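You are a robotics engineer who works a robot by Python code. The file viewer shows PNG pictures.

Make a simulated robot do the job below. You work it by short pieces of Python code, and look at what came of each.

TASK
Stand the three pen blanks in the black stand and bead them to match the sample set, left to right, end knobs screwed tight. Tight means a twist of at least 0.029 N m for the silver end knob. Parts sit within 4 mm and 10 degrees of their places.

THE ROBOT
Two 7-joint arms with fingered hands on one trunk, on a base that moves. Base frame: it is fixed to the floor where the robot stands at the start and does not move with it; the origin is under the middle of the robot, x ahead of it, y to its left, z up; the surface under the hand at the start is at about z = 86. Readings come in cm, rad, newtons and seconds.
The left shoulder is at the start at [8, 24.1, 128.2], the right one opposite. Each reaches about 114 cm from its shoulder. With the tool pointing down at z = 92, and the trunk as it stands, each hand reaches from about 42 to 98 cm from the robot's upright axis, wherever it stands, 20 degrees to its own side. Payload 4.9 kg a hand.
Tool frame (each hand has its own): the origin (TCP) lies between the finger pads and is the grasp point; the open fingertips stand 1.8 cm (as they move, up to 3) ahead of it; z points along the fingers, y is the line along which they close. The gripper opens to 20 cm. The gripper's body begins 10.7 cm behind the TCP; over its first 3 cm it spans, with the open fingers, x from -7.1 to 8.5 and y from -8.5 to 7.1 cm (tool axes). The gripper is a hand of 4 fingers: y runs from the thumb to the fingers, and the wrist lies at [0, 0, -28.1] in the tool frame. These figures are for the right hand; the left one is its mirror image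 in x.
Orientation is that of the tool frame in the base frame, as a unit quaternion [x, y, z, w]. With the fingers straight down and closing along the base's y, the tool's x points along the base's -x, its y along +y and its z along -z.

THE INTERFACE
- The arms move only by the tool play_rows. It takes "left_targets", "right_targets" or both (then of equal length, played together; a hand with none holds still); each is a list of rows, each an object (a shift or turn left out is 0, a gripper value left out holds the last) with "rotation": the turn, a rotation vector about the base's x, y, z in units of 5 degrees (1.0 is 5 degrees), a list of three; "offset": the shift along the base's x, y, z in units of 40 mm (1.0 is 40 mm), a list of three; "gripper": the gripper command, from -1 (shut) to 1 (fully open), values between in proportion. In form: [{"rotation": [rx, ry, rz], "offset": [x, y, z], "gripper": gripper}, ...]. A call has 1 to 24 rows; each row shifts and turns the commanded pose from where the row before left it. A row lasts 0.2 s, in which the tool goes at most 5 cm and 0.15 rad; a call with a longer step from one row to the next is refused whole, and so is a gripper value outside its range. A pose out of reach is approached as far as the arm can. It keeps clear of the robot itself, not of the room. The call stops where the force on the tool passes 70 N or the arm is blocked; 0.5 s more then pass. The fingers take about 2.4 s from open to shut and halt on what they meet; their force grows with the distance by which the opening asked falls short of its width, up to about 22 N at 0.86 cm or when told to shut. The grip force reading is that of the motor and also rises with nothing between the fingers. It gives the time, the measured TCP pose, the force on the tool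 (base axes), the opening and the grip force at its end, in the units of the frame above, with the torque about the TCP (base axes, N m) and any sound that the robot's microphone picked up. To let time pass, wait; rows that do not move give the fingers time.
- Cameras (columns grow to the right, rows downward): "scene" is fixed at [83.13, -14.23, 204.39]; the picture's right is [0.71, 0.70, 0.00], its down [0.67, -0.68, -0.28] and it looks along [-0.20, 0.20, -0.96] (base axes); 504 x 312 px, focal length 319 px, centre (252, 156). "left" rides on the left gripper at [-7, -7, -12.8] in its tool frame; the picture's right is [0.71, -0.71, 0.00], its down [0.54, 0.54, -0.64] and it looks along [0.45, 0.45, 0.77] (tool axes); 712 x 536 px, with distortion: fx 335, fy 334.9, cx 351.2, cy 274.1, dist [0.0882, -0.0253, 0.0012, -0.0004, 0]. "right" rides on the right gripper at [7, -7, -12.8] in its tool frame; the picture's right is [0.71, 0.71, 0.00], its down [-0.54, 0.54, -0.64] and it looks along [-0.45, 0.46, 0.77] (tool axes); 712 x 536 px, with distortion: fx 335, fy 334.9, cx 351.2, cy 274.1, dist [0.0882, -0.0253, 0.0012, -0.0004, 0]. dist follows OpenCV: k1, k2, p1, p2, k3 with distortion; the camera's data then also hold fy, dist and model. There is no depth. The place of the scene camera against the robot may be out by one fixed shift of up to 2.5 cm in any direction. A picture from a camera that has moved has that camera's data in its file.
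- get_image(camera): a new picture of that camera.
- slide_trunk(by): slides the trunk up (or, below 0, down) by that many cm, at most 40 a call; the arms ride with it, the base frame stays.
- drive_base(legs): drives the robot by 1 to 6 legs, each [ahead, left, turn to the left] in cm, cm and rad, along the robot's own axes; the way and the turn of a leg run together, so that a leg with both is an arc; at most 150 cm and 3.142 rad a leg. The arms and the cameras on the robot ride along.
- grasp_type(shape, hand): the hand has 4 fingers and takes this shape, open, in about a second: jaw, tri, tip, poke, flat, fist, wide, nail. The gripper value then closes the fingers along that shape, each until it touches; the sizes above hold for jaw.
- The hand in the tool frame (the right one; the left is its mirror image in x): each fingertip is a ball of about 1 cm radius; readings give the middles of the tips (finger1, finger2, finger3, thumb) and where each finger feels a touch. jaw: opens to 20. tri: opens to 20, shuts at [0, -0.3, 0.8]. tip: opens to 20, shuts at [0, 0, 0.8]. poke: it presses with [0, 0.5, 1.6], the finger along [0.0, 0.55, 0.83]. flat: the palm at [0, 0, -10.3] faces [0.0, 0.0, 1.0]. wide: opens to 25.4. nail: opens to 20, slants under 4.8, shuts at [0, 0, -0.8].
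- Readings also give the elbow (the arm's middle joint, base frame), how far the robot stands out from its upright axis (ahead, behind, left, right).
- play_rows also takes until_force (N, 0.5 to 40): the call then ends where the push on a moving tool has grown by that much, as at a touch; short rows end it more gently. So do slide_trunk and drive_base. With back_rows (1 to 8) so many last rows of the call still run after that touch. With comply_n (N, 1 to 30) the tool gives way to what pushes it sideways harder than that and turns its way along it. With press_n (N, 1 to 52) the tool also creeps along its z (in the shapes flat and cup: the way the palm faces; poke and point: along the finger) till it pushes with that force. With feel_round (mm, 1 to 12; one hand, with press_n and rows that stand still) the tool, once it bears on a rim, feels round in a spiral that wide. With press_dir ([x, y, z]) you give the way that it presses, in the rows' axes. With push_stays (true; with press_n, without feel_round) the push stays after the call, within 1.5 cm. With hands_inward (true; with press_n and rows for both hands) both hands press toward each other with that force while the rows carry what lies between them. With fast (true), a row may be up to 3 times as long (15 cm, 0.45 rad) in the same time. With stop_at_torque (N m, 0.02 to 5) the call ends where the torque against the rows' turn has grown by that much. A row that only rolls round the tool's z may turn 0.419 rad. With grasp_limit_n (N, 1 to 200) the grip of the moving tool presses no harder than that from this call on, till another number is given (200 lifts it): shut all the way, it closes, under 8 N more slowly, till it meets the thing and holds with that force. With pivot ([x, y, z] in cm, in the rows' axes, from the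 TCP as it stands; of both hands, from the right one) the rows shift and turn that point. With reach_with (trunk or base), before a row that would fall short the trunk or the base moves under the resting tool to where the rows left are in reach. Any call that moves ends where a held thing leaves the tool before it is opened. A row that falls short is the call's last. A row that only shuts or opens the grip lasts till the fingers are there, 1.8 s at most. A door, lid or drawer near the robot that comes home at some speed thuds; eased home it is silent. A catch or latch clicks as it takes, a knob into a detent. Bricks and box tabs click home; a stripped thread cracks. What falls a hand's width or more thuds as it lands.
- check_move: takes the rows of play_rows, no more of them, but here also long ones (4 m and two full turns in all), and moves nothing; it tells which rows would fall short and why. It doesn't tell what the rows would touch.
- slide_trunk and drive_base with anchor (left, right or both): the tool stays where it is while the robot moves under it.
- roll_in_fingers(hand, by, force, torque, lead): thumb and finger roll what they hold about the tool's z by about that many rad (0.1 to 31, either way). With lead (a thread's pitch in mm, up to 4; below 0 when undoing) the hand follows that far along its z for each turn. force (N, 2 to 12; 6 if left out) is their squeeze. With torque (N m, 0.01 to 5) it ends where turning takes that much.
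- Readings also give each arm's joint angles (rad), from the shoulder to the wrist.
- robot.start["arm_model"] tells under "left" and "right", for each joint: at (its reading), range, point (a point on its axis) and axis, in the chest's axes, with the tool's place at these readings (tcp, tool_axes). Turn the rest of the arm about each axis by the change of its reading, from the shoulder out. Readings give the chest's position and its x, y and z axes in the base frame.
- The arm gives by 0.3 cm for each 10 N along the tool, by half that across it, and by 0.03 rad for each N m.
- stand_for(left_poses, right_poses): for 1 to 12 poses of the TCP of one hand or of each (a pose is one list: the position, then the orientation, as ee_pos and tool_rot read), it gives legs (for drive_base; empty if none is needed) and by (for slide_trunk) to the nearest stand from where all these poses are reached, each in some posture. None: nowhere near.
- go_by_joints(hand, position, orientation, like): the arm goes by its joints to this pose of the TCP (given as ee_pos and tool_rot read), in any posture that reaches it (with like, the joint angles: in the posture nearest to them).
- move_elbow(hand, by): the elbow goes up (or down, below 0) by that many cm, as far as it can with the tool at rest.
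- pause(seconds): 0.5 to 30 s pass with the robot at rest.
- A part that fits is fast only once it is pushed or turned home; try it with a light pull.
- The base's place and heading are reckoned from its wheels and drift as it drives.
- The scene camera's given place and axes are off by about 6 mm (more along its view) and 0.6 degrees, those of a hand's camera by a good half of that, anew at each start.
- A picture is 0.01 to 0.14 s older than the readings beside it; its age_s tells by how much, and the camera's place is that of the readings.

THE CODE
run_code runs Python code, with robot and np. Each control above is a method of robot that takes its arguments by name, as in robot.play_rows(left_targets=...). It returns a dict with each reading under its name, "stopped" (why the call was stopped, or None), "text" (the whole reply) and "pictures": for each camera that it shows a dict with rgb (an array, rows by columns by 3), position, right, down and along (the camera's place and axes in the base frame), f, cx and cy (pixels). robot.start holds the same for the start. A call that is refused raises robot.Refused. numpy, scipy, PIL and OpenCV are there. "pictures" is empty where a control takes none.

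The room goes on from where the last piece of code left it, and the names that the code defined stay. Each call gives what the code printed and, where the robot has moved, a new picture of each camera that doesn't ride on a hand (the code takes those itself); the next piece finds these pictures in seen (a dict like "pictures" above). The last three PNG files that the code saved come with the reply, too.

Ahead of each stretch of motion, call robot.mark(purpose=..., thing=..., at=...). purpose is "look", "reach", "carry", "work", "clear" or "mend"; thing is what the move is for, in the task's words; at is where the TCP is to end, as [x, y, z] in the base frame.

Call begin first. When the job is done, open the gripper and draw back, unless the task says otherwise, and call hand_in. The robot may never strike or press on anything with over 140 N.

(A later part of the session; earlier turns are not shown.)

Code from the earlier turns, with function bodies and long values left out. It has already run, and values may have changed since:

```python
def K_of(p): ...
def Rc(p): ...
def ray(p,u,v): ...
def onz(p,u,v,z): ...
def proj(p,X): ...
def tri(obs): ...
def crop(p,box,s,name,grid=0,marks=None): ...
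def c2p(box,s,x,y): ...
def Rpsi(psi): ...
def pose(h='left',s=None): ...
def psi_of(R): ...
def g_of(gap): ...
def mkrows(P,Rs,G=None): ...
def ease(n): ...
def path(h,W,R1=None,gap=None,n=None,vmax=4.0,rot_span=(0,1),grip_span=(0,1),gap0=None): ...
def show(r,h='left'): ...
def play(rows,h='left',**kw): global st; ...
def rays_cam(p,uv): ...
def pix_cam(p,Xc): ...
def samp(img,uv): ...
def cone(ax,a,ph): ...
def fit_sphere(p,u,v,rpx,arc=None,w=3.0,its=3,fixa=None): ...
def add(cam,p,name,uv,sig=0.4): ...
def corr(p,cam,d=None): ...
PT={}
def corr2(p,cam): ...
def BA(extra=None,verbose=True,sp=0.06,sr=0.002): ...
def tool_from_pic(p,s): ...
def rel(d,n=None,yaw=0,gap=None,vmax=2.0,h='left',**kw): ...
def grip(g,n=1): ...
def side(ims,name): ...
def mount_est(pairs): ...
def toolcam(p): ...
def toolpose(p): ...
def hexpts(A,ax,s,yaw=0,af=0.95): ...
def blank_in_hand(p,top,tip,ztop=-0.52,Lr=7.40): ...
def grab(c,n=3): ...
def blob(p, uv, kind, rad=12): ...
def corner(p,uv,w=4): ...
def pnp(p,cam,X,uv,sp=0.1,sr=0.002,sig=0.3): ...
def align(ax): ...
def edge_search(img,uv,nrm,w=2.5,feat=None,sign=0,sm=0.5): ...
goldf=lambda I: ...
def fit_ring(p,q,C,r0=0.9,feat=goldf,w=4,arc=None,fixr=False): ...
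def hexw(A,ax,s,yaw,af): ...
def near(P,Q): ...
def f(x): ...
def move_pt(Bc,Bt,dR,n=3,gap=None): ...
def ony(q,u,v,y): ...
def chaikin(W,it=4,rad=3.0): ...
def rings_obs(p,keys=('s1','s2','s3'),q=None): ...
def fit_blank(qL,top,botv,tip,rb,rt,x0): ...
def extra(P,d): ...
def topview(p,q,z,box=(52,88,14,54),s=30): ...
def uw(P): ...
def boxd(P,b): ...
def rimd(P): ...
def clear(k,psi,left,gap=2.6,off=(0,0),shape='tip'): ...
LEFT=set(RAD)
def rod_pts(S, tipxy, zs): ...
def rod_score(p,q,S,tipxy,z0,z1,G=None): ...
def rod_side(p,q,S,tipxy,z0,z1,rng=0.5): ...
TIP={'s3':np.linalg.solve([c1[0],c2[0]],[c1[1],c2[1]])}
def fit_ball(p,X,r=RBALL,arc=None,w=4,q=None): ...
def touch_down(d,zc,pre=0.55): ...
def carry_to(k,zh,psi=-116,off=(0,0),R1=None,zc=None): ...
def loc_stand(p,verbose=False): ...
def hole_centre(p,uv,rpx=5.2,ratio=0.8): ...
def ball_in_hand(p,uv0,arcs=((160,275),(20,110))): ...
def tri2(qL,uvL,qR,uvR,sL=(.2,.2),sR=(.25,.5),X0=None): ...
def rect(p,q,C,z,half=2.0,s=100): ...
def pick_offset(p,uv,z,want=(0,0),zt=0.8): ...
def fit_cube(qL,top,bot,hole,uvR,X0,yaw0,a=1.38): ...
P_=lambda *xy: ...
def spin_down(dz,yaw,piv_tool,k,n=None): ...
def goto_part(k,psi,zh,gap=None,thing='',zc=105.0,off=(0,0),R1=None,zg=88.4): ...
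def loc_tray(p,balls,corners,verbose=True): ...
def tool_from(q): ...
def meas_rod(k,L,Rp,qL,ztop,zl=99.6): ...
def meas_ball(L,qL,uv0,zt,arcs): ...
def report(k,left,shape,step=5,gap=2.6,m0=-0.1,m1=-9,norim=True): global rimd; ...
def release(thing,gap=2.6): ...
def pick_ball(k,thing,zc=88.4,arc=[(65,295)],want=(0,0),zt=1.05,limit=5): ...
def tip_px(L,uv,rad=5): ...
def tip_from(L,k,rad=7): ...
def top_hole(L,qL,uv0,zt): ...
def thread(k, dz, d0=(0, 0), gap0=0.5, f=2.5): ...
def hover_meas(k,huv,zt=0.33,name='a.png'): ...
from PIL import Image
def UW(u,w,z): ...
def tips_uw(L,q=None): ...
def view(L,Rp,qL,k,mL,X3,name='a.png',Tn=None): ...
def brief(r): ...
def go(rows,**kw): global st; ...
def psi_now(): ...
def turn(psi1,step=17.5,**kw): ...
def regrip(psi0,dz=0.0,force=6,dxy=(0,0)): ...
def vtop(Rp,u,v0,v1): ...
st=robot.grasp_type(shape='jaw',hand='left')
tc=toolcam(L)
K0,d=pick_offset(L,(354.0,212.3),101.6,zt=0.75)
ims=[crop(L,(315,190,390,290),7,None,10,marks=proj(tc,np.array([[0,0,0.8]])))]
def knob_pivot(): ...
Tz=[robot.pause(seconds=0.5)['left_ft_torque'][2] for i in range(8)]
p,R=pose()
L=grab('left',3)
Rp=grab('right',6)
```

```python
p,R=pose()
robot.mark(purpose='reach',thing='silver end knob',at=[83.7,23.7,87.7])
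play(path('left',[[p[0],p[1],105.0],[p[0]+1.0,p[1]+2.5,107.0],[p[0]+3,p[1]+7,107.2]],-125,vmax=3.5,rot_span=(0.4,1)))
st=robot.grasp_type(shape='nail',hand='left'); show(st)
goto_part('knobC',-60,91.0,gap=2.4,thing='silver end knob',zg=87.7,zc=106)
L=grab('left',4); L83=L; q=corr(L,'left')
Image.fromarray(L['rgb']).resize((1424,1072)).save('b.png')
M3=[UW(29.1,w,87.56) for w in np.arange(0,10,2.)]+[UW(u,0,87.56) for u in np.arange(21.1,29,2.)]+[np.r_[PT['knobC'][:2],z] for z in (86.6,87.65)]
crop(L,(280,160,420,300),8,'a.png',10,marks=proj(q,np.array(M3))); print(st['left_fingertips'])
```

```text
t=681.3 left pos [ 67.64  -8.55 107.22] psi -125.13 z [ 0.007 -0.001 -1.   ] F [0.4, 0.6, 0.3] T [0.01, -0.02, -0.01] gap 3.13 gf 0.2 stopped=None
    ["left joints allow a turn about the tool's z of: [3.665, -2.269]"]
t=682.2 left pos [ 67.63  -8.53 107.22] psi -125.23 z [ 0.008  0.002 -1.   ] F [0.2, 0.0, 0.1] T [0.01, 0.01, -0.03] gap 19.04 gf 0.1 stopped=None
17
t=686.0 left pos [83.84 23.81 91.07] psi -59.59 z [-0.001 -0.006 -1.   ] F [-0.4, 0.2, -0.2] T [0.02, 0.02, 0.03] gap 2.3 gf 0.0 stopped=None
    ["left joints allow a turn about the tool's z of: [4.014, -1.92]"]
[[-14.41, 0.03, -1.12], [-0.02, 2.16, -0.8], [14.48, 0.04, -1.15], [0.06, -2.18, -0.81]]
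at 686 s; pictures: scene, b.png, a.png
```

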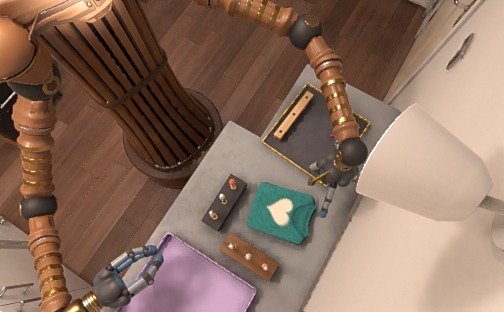

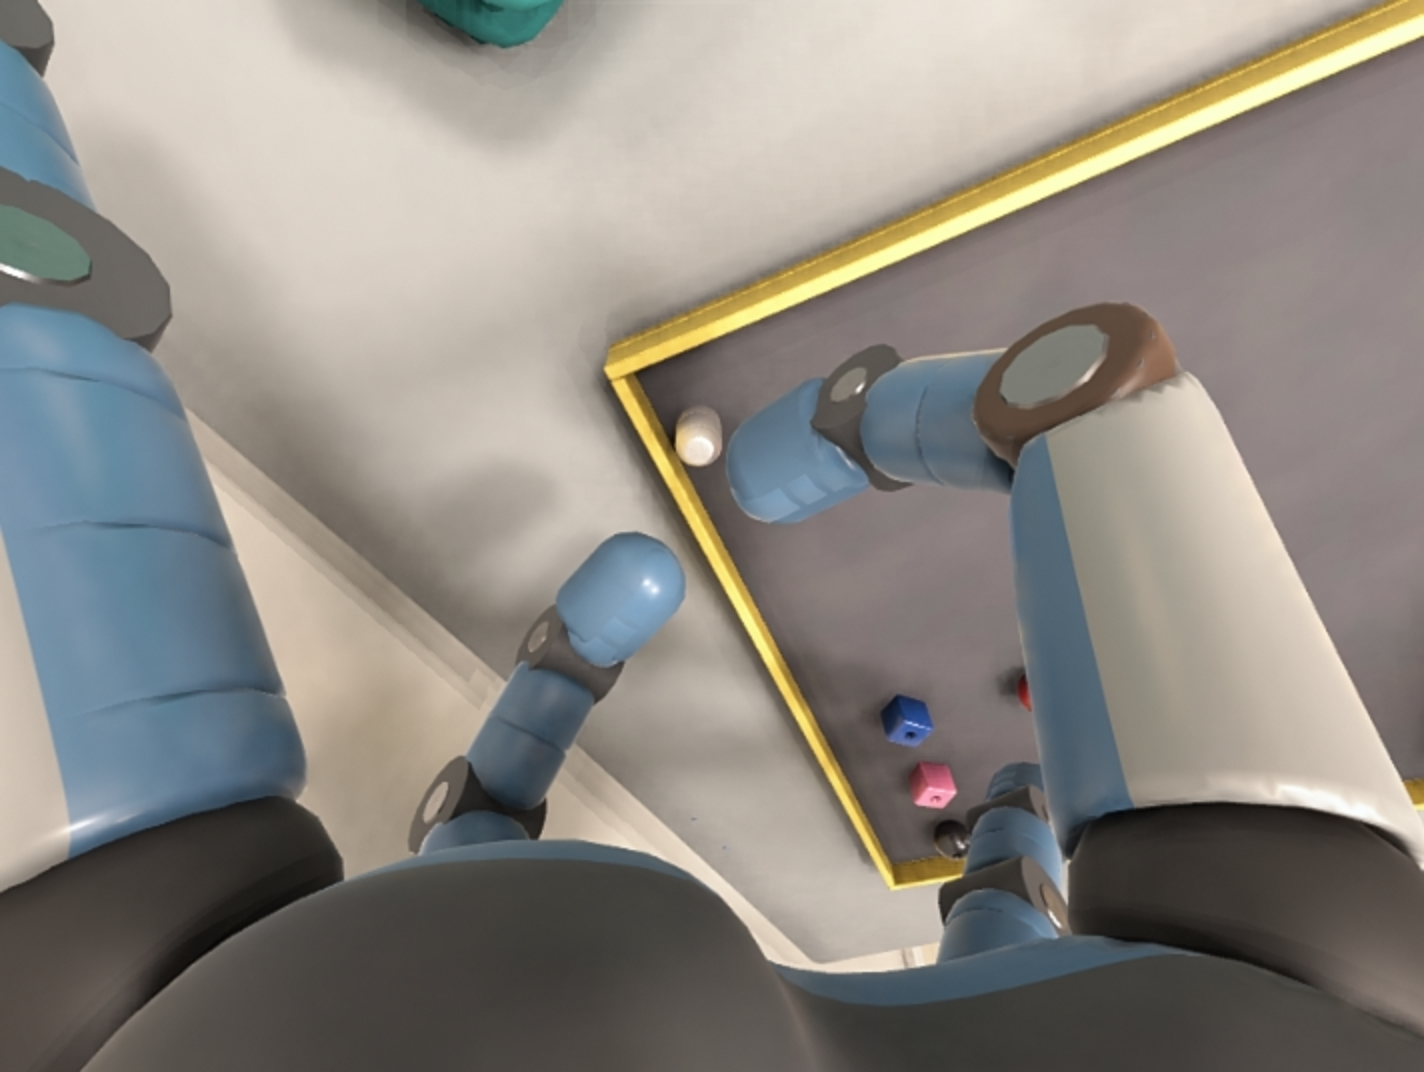

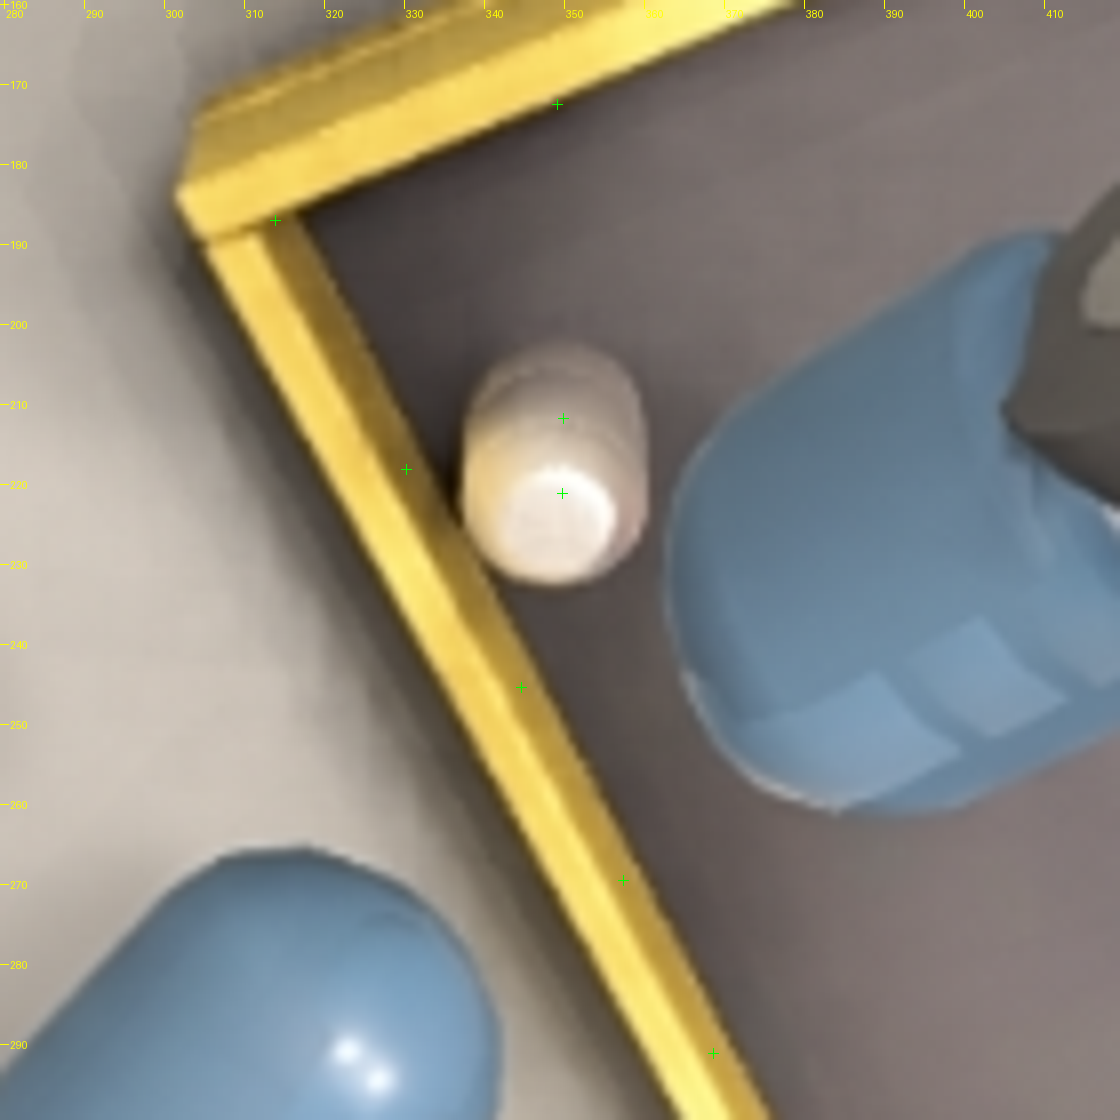

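```python
X,d=pick_offset(L,(348.8,221.7),87.68,zt=0.0); print(X,d,uw(X))
touch_down(d,87.6,pre=0.6); L=grab('left',3); tc=toolcam(L)
crop(L,(300,210,400,320),8,'a.png',10,marks=proj(tc,np.array([[0,y,0.0] for y in(-.6,0,.6)])))
```

```text
[83.771 23.729 87.68 ] [ 0.07   0.003 -3.412] [28.209  2.541]
t=688.6 left pos [83.7  23.78 87.76] psi -59.59 z [-0.001 -0.006 -1.   ] F [0.5, -0.3, 1.3] T [0.02, -0.01, 0.0] gap 2.44 gf 0.1 stopped=stopped in row 8 (left hand): the force on the tool changed by as much as was asked; the commanded pose now lies on the row's line, as far along as the tool got
    ['left_touch: [-, [0.56, 1.48, 0.01], -, -]', "left joints allow a turn about the tool's z of: [4.014, -1.92]", "stopped in row 8 (left hand): the force on the tool changed by as much as was asked; the commanded pose now lies on the row's line, as far along as the tool got"]
at 689 s; pictures: scene, a.png
```

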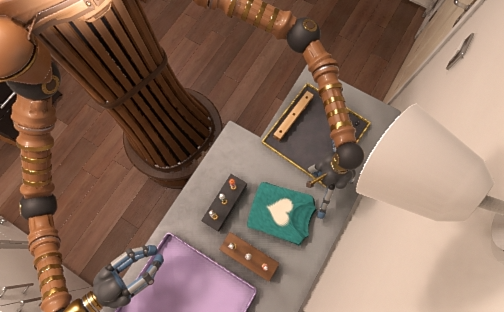

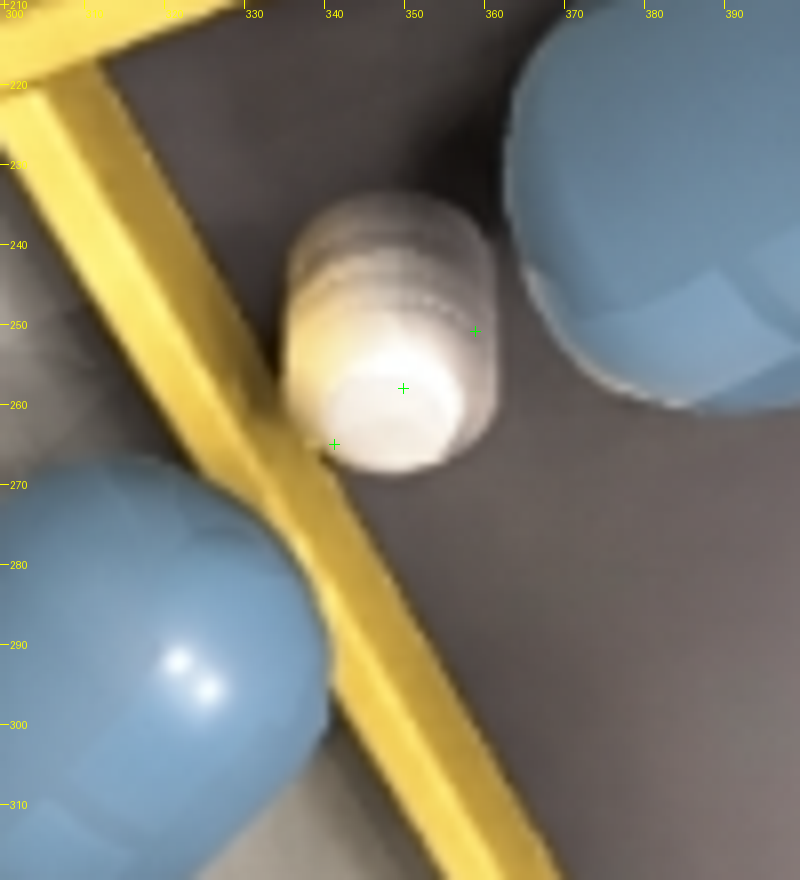

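```python
play(grip(-1),grasp_limit_n=5); L=grab('left'); ims=[crop(L,(315,220,390,320),6,None,10)]
if 'left_touch' in st and st['left_finger_gap']>0.3:
    DEST='s3'
    robot.mark(purpose='carry',thing='silver end knob',at=[*map(float,TIP['s3']),101.8])
    play([{'offset':[0,0,0.6/4]}]+[{'offset':[0,0,0.8/4]}]*3); L=grab('left'); ims.append(crop(L,(315,220,390,320),6,None,10))
Rp=grab('right',8); ims.append(crop(Rp,(255,45,305,95),12,None,10))
side(ims,'a.png')
```

```text
t=690.1 left pos [83.71 23.71 87.72] psi -59.59 z [-0.001 -0.006 -1.   ] F [0.6, -0.2, 3.3] T [0.01, -0.01, -0.02] gap 0.45 gf 5.1 stopped=None
    ['left_mean force: [0.27, 0.09, 2.43]', 'left_touch: [-, [0.04, 0.84, 0.08], -, [0.02, -0.47, 0.13]]', 'right_mean force: [-0.06, 0.07, 0.19]', "left joints allow a turn about the tool's z of: [4.014, -1.92]"]
t=691.4 left pos [83.81 23.82 90.69] psi -59.75 z [ 0.    -0.007 -1.   ] F [-0.8, -0.9, 0.4] T [-0.01, -0.02, -0.02] gap 0.41 gf 5.4 stopped=None
    ['left_touch: [-, [0.1, 0.66, 0.1], -, [-0.01, -0.47, 0.14]]', "left joints allow a turn about the tool's z of: [4.014, -1.92]"]
at 691 s; pictures: scene, a.png
```

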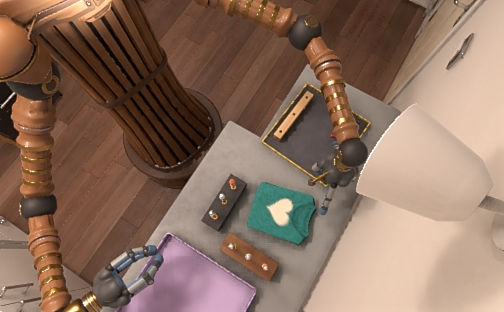

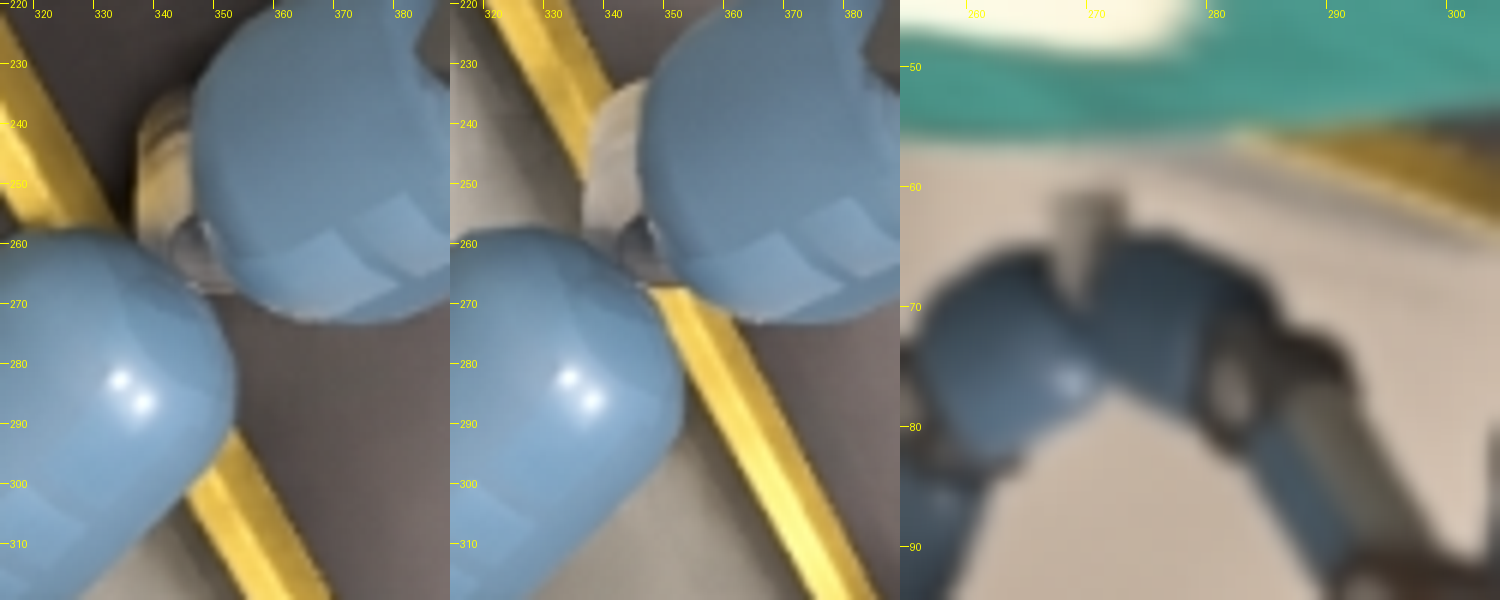

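```python
LEFT.discard('knobC')
carry_to('s3',103.8,psi=-108,zc=105.8)
L=grab('left',4); Rp=grab('right',10); qL=loc_stand(L,True); tc=toolcam(L)
hc=np.array([349.6,256.6]); H=qL['position']+ray(qL,*hc)*np.linalg.norm(onz(tc,*hc,0.05)-tc['position'])
print(H,TIP['s3']-H[:2], onz(tc,*hc,0.05))
view(L,Rp,qL,'s3',[hc],[H,H-[0,0,1.1]])
```

```text
t=695.1 left pos [ 61.69  -3.9  103.71] psi -107.98 z [-0.004  0.005 -1.   ] F [0.4, 0.1, 0.4] T [0.02, 0.0, 0.0] gap 0.4 gf 5.3 stopped=None
    ['left_touch: [-, [0.07, 0.69, 0.03], -, [-0.05, -0.43, 0.18]]', "left joints allow a turn about the tool's z of: [4.014, -1.92]"]
loc 7 shift [-0.09   0.021 -0.028] rms 1.0
[ 61.623  -3.985 103.564] [0.16  0.185] [-0.05  -0.026  0.05 ]
at 695 s; pictures: scene, a.png
```

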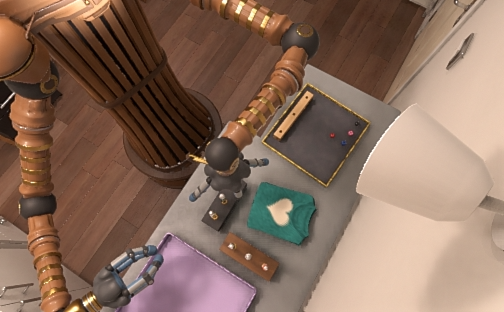

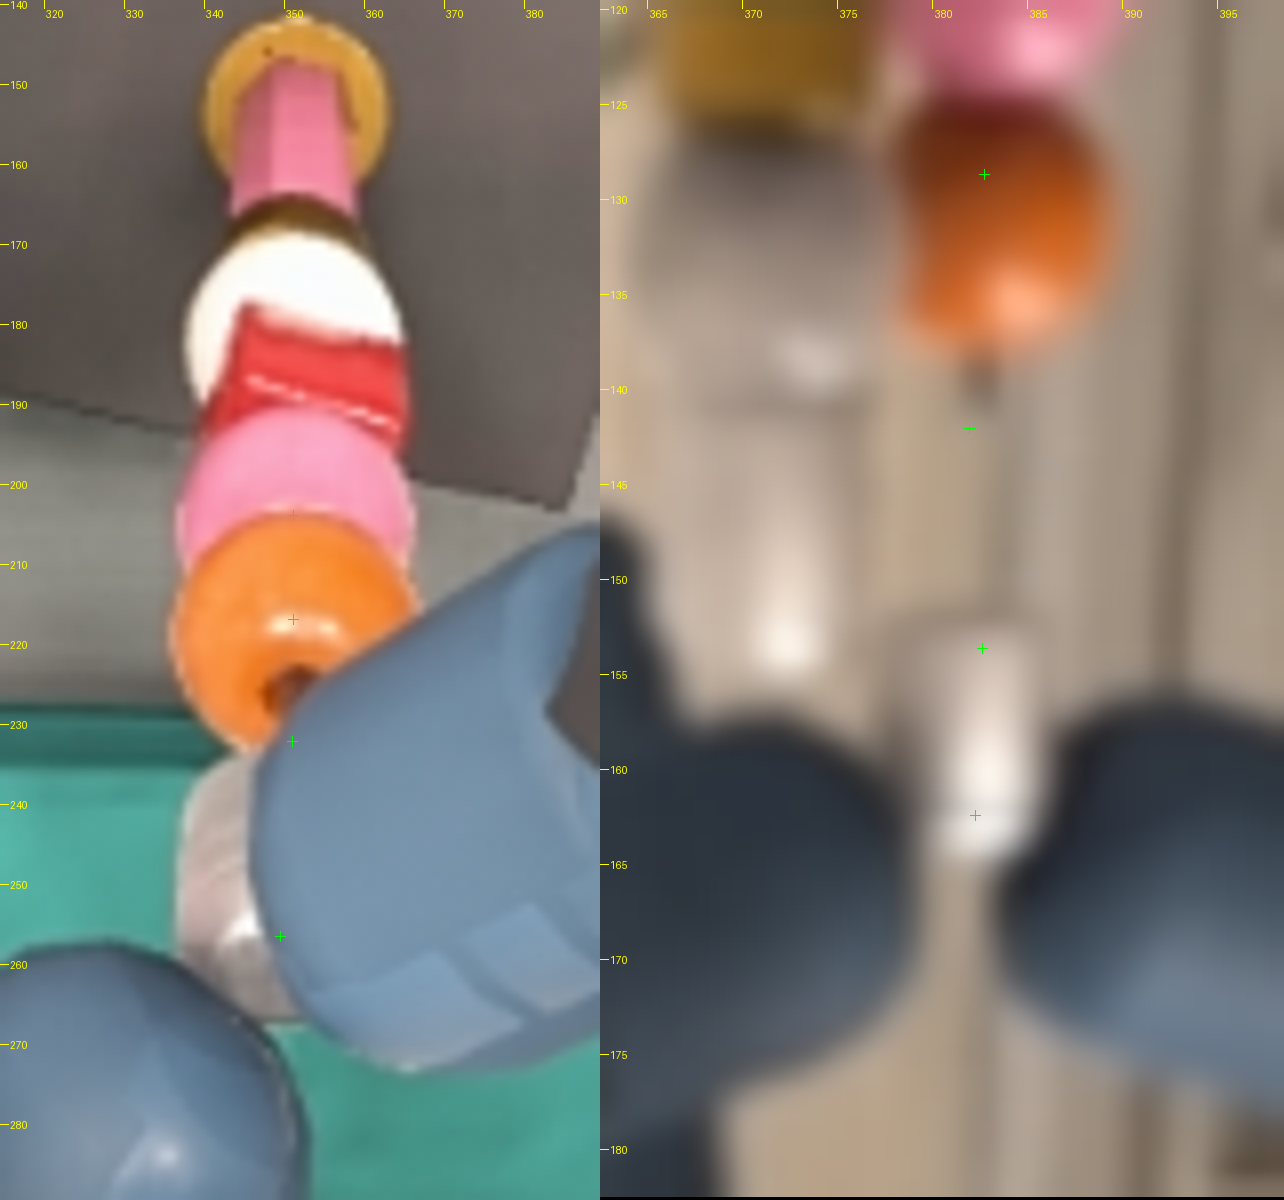

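```python
robot.mark(purpose='carry',thing='silver end knob',at=[61.65,-3.82,102.0])
rows=[{'offset':[-0.04/4,0.07/4,-0.5/4]},{'offset':[0,0,-0.4/4]}]+[{'offset':[0,0,-0.12/4]}]*9
play(rows,until_force=1.8)
L=grab('left',3); Rp=grab('right',10)
side([crop(L,(315,190,390,290),8,None,10),crop(Rp,(358,115,408,170),15,None,5)],'a.png')
```

```text
t=697.5 left pos [ 61.66  -3.94 102.2 ] psi -107.98 z [-0.002  0.006 -1.   ] F [0.7, 0.0, 1.4] T [-0.01, 0.02, -0.01] gap 0.31 gf 5.4 stopped=stopped in row 9 (left hand): the force on the tool changed by as much as was asked; the commanded pose now lies on the row's line, as far along as the tool got
    ['left_touch: [-, [0.15, 0.7, 0.09], -, [0.02, -0.49, 0.26]]', "left joints allow a turn about the tool's z of: [4.014, -1.92]", "stopped in row 9 (left hand): the force on the tool changed by as much as was asked; the commanded pose now lies on the row's line, as far along as the tool got"]
at 698 s; pictures: scene, a.png
```

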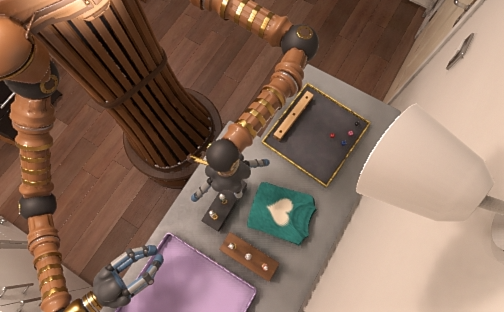

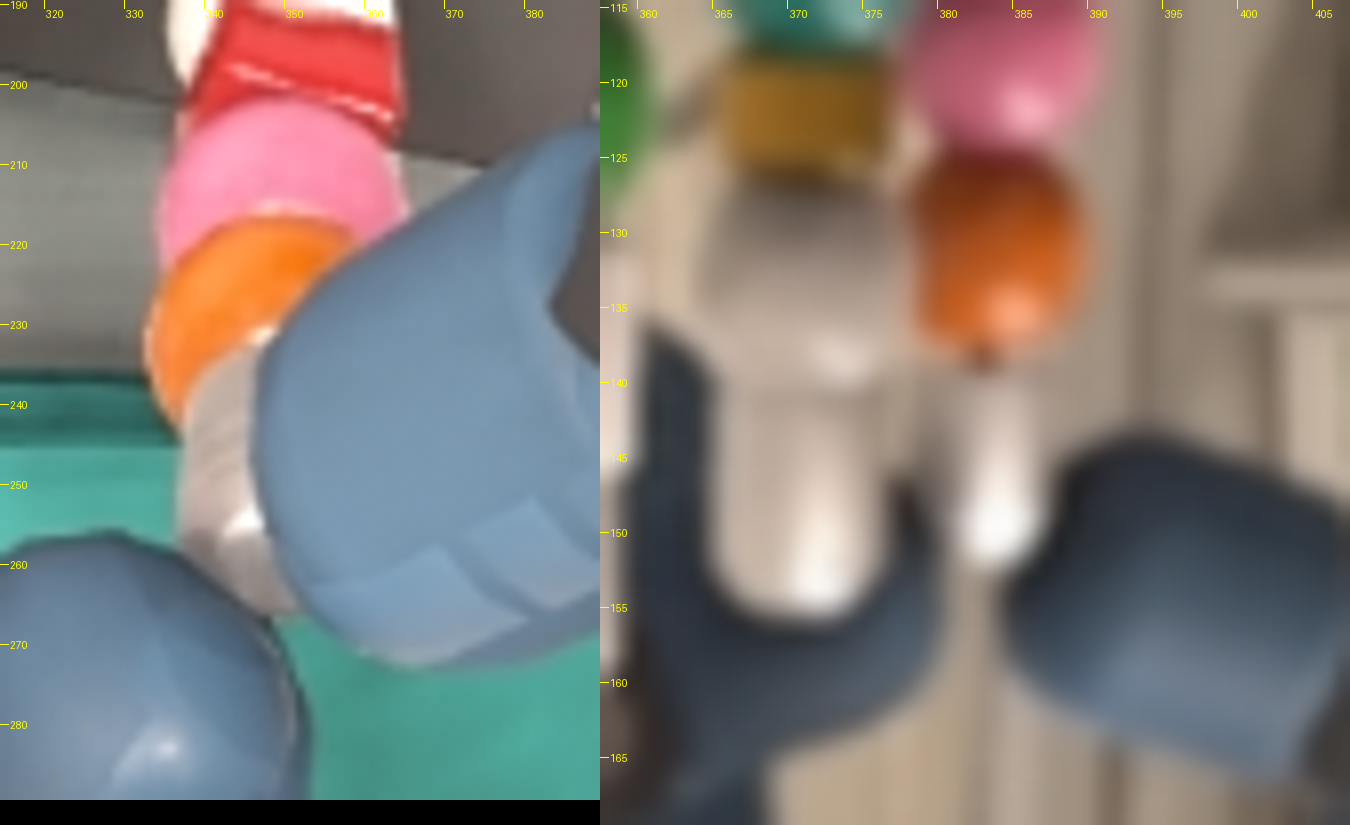

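```python
p,R=pose(); robot.mark(purpose='work',thing='silver end knob',at=[float(p[0]),float(p[1]),float(p[2]-0.05)])
turn(-195,stop_at_torque=0.02,press_n=1.5)
L=grab('left',3); ims=[crop(L,(315,190,390,290),6,None,10)]
p,R=pose(); robot.mark(purpose='reach',thing='silver end knob',at=[float(p[0]),float(p[1]),102.4])
go([{'gripper':float(g_of(2.8))}]+rel([0,0,3.5],n=3,yaw=20))
L=grab('left',3); ims.append(crop(L,(315,170,390,270),6,None,10)); Lk=L
Rp=grab('right',10); ims.append(crop(Rp,(358,115,408,170),11,None,5)); side(ims,'a.png')
```

```text
t=699.2 p [ 61.66  -3.74 102.21] psi -195.3 F [0.2, -0.5, 2.7] Tz 0.05 gap 0.31 gf 4.7 touch [1, 3]  
t=702.1 p [ 61.68  -3.71 105.45] psi -174.8 F [0.1, 1.2, 0.5] Tz 0.0 gap 2.76 gf 0.0 touch []
at 702 s; pictures: scene, a.png
```

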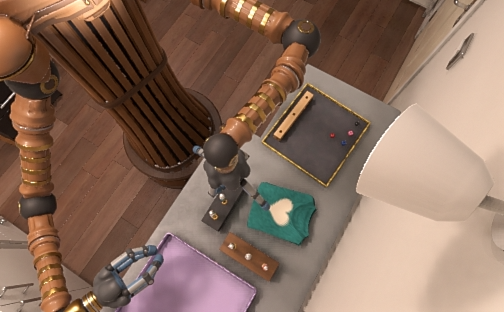

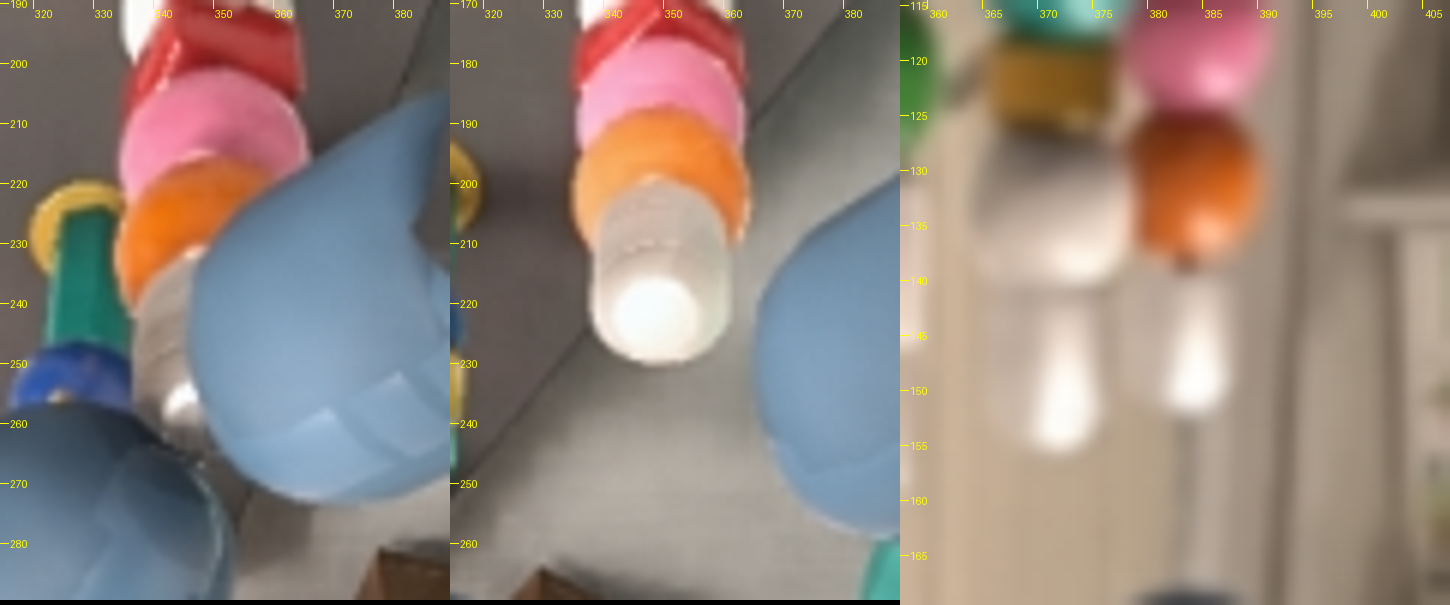

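```python
K0=onz(corr(Lk,'left'),349.5,219.0,101.8); print(K0)
go(rel([0,0,0.7],yaw=50))
st=robot.grasp_type(shape='jaw',hand='left'); brief(st)
p,R=pose(); R1=Rpsi(-15); T=K0[:2]-R1.apply([0.05,0.22,0])[:2]
rows=path('left',[[T[0],T[1],105.6]],-15); rows[0]['gripper']=float(g_of(3.0)); print(len(rows))
go(rows+[{'offset':[0,0,-0.5/4]}]*2); print(st['left_fingertips'])
L=grab('left',3); Rp=grab('right',6); tc=toolcam(L)
side([crop(L,(300,160,400,290),6,None,10,marks=proj(corr(L,'left'),K0)),crop(Rp,(350,115,415,190),10,None,5)],'a.png')
```

```text
[ 61.624  -4.006 101.8  ]
t=704.0 p [ 61.5   -3.76 106.21] psi -124.7 F [0.1, -0.1, -0.4] Tz 0.0 gap 2.76 gf 0.1 touch []  
t=704.9 p [ 61.5   -3.77 106.21] psi -125.0 F [-0.8, 0.1, -0.2] Tz 0.0 gap 19.26 gf 0.1 touch []  
16
t=708.9 p [ 61.82  -4.36 104.68] psi -15.3 F [0.1, 0.3, -0.4] Tz -0.05 gap 3.08 gf 0.1 touch []  
[[-2.49, -0.02, 0.85], [0.0, 2.49, 0.8], [2.46, -0.03, 0.75], [0.02, -2.53, 0.75]]
at 709 s; pictures: scene, a.png
```

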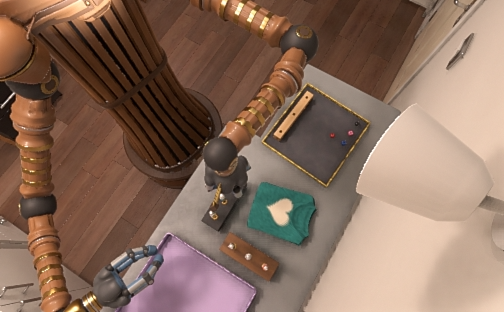

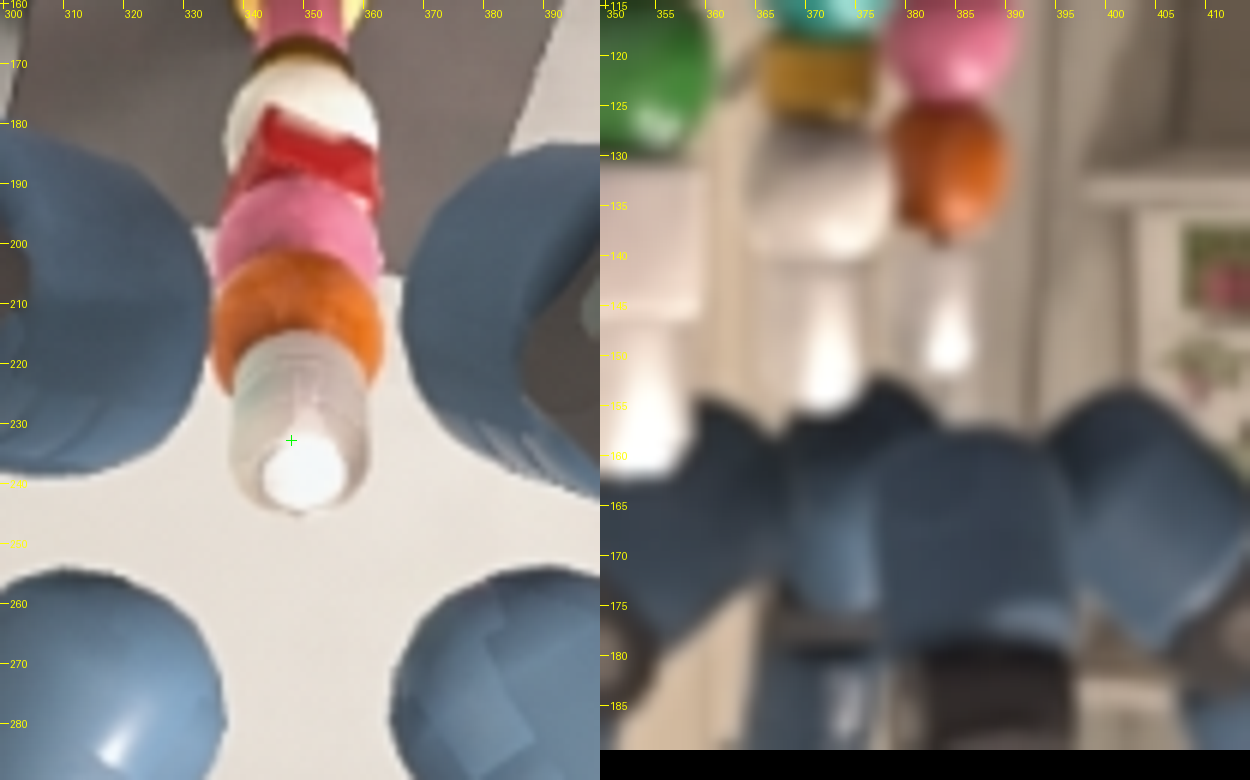

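```python
K0,d=pick_offset(L,(349.5,234.0),101.8,want=(0.05,0.2),zt=0.6); print(K0,d)
go([{'offset':[d[0]/4,d[1]/4,-0.9/4]},{'offset':[0,0,-0.8/4]},{'offset':[0,0,-0.6/4]},{'gripper':-1}],grasp_limit_n=7); print(st.get('left_touch'))
ims=[crop(grab('left'),(315,190,390,290),6,None,10)]
def stroke(psi1,step=17.5,tq=0.02):
    pv=knob_pivot()
    try: return turn(psi1,step=step,stop_at_torque=tq,pivot=pv)
    except robot.Refused as e:
        print('refused',e); mid=(psi_now()+psi1)/2
        turn(mid,step=8.4,stop_at_torque=tq,pivot=pv)
        if st['stopped'] is None: turn(psi1,step=8.4,stop_at_torque=tq,pivot=knob_pivot())
def psi_now():
    a=psi_of(pose()[1]); return a-360 if a>15 else a
if all(t is not None for t in st.get('left_touch',[None])):
    p,R=pose(); robot.mark(purpose='work',thing='silver end knob',at=[float(p[0]),float(p[1]),float(p[2]-0.15)])
    stroke(-305); print(st.get('left_touch'))
    ims.append(crop(grab('left'),(315,190,390,290),6,None,10))
Rp=grab('right',6); ims.append(crop(Rp,(300,0,440,175),4,None,10)); side(ims,'a.png')
```

```text
[ 61.524  -3.987 101.8  ] [-0.237  0.258 -2.293]
t=711.4 p [ 61.58  -3.97 102.25] psi -15.3 F [-0.1, 0.3, 0.0] Tz 0.01 gap 0.58 gf 5.1 touch [0, 1, 2, 3]  
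[[-0.61, 0.03, 0.72], [0.02, 0.78, 0.9], [0.66, 0.05, 0.84], [0.03, -0.39, 0.75]]
t=715.2 p [ 61.66  -3.91 102.22] psi 55.2 F [0.1, 0.4, 0.1] Tz 0.03 gap 0.43 gf 7.2 touch [0, 1, 2, 3]  
[[-0.62, 0.03, 0.8], [-0.04, 0.77, 0.96], [0.63, 0.0, 0.77], [0.01, -0.32, 0.91]]
at 715 s; pictures: scene, a.png
```

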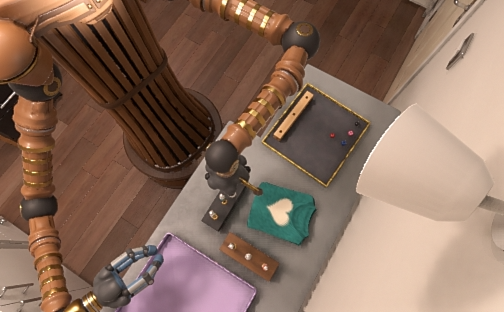

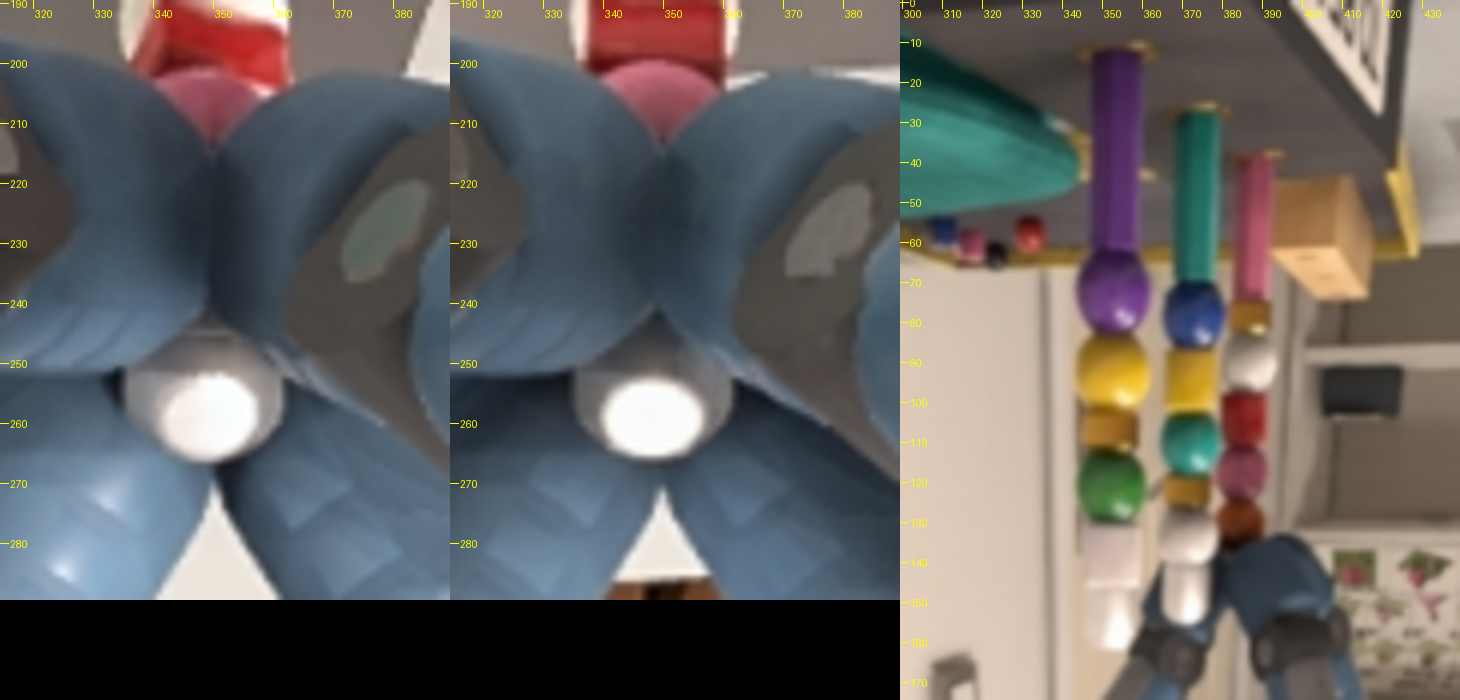

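```python
def rewind(psi0,force=7):
    pv=knob_pivot(); a=psi0-psi_now(); n=int(np.ceil(abs(a)/22.5))
    go([{'gripper':float(g_of(2.6))}]+[{'rotation':[0,0,a/n/5]}]*n,pivot=pv)
    Rp=grab('right',6); L=grab('left',2); print('   vtop',round(vtop(Rp,383,146,156),2))
    go([{'gripper':-1}],grasp_limit_n=force); return L,Rp
tot=377; ims=[]
for i in range(4):
    L,Rp=rewind(-15); ims.append(crop(L,(325,190,380,280),6,None,10))
    if not all(t is not None for t in st.get('left_touch',[None])): print('touch?'); break
    stroke(-305,step=17.5 if i<2 else 12.5); tot+=-15-psi_now(); print('total',tot,st.get('left_touch'))
    if st['stopped'] is not None or np.linalg.norm(st['left_contact_force'])>3.5: break
Rp=grab('right',6); ims.append(crop(Rp,(300,0,440,175),3,None,10)); side(ims,'a.png')
```

```text
t=719.5 p [ 61.45  -3.93 102.26] psi -14.6 F [0.7, -0.7, 0.4] Tz 0.02 gap 2.57 gf 0.1 touch []  
   vtop 147.33
t=721.2 p [ 61.44  -3.92 102.24] psi -15.2 F [0.2, 0.5, -0.1] Tz 0.0 gap 0.8 gf 7.1 touch [0, 1, 2, 3]  
t=725.0 p [ 61.57  -4.03 102.19] psi 54.9 F [0.1, 0.4, -0.5] Tz -0.03 gap 0.76 gf 7.0 touch [0, 1, 2, 3]  
total 667.0735078853311 [[-0.69, 0.12, 0.8], [0.02, 0.69, 0.72], [0.57, -0.12, 0.78], [-0.07, -0.56, 0.84]]
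t=729.3 p [ 61.36  -3.83 102.31] psi -14.6 F [-0.2, 0.3, -0.3] Tz 0.01 gap 2.51 gf 0.0 touch []  
   vtop 147.0
t=730.8 p [ 61.37  -3.84 102.27] psi -14.9 F [-0.1, -0.3, -0.5] Tz -0.02 gap 0.55 gf 4.9 touch [0, 1, 2, 3]  
t=734.7 p [ 61.79  -4.03 102.32] psi 55.2 F [0.8, 0.5, 0.1] Tz 0.0 gap 0.33 gf 7.2 touch [0, 1, 2, 3]  
total 956.891592114902 [[-0.68, 0.17, 0.86], [-0.1, 0.96, 0.9], [0.49, 0.21, 0.78], [-0.06, -0.38, 1.0]]
t=739.0 p [ 61.41  -4.06 102.25] psi -14.5 F [0.5, 0.3, -0.5] Tz 0.02 gap 2.59 gf 0.0 touch []  
   vtop 150.33
t=740.3 p [ 61.4   -4.05 102.21] psi -15.1 F [-0.4, 0.0, 0.7] Tz -0.03 gap 0.64 gf 4.8 touch [0, 1, 2, 3]  
t=745.6 p [ 61.32  -4.26 102.25] psi 54.9 F [-0.7, 0.8, -0.5] Tz 0.03 gap 0.58 gf 6.0 touch [0, 1, 2, 3]  
total 1246.9659646284329 [[-0.68, -0.03, 0.82], [0.01, 0.67, 0.94], [0.47, -0.08, 0.8], [0.0, -0.5, 0.81]]
t=749.9 p [ 61.08  -4.11 102.3 ] psi -14.6 F [0.6, -0.4, -0.5] Tz 0.02 gap 2.48 gf 0.1 touch []  
   vtop 149.5
t=751.3 p [ 61.09  -4.12 102.29] psi -14.8 F [0.6, 0.0, -0.5] Tz -0.02 gap 0.56 gf 6.6 touch [0, 1, 2, 3]  
t=756.5 p [ 61.59  -3.99 102.2 ] psi 55.0 F [-0.2, -0.1, -0.4] Tz 0.06 gap 0.57 gf 6.8 touch [0, 1, 2, 3]  
total 1536.938387361111 [[-0.57, 0.08, 0.77], [0.08, 0.74, 0.84], [0.69, -0.05, 0.68], [-0.17, -0.44, 0.79]]
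at 756 s; pictures: scene, a.png
```

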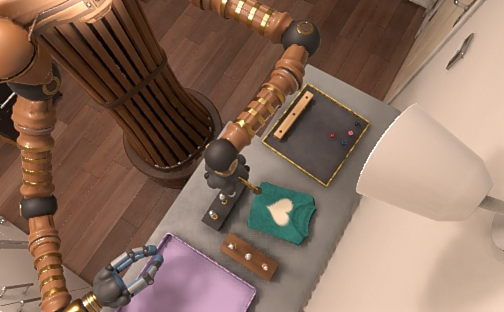

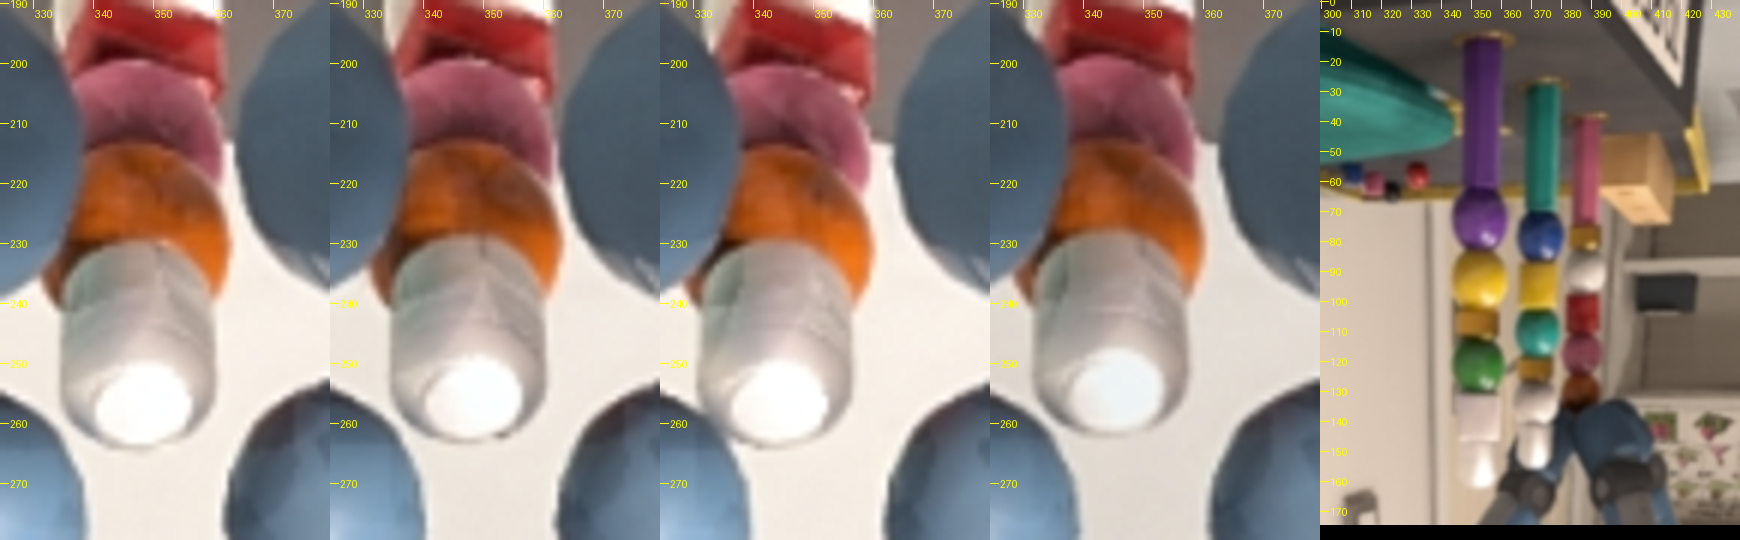

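```python
pv=knob_pivot(); a=-46-psi_now(); n=int(np.ceil(abs(a)/22.5))
go([{'gripper':float(g_of(2.6))}]+[{'rotation':[0,0,a/n/5]}]*n,pivot=pv)
L=grab('left',3); Rp=grab('right',10); tc=toolcam(L)
side([crop(L,(315,180,390,280),8,None,10,marks=proj(tc,np.array([[0.03,0.2,0.65]]))),crop(Rp,(358,115,408,170),15,None,5)],'a.png')
```

```text
t=760.5 p [ 61.3   -4.18 102.28] psi -45.6 F [0.1, -0.3, 0.1] Tz 0.0 gap 2.62 gf 0.0 touch []
at 760 s; pictures: scene, a.png
```

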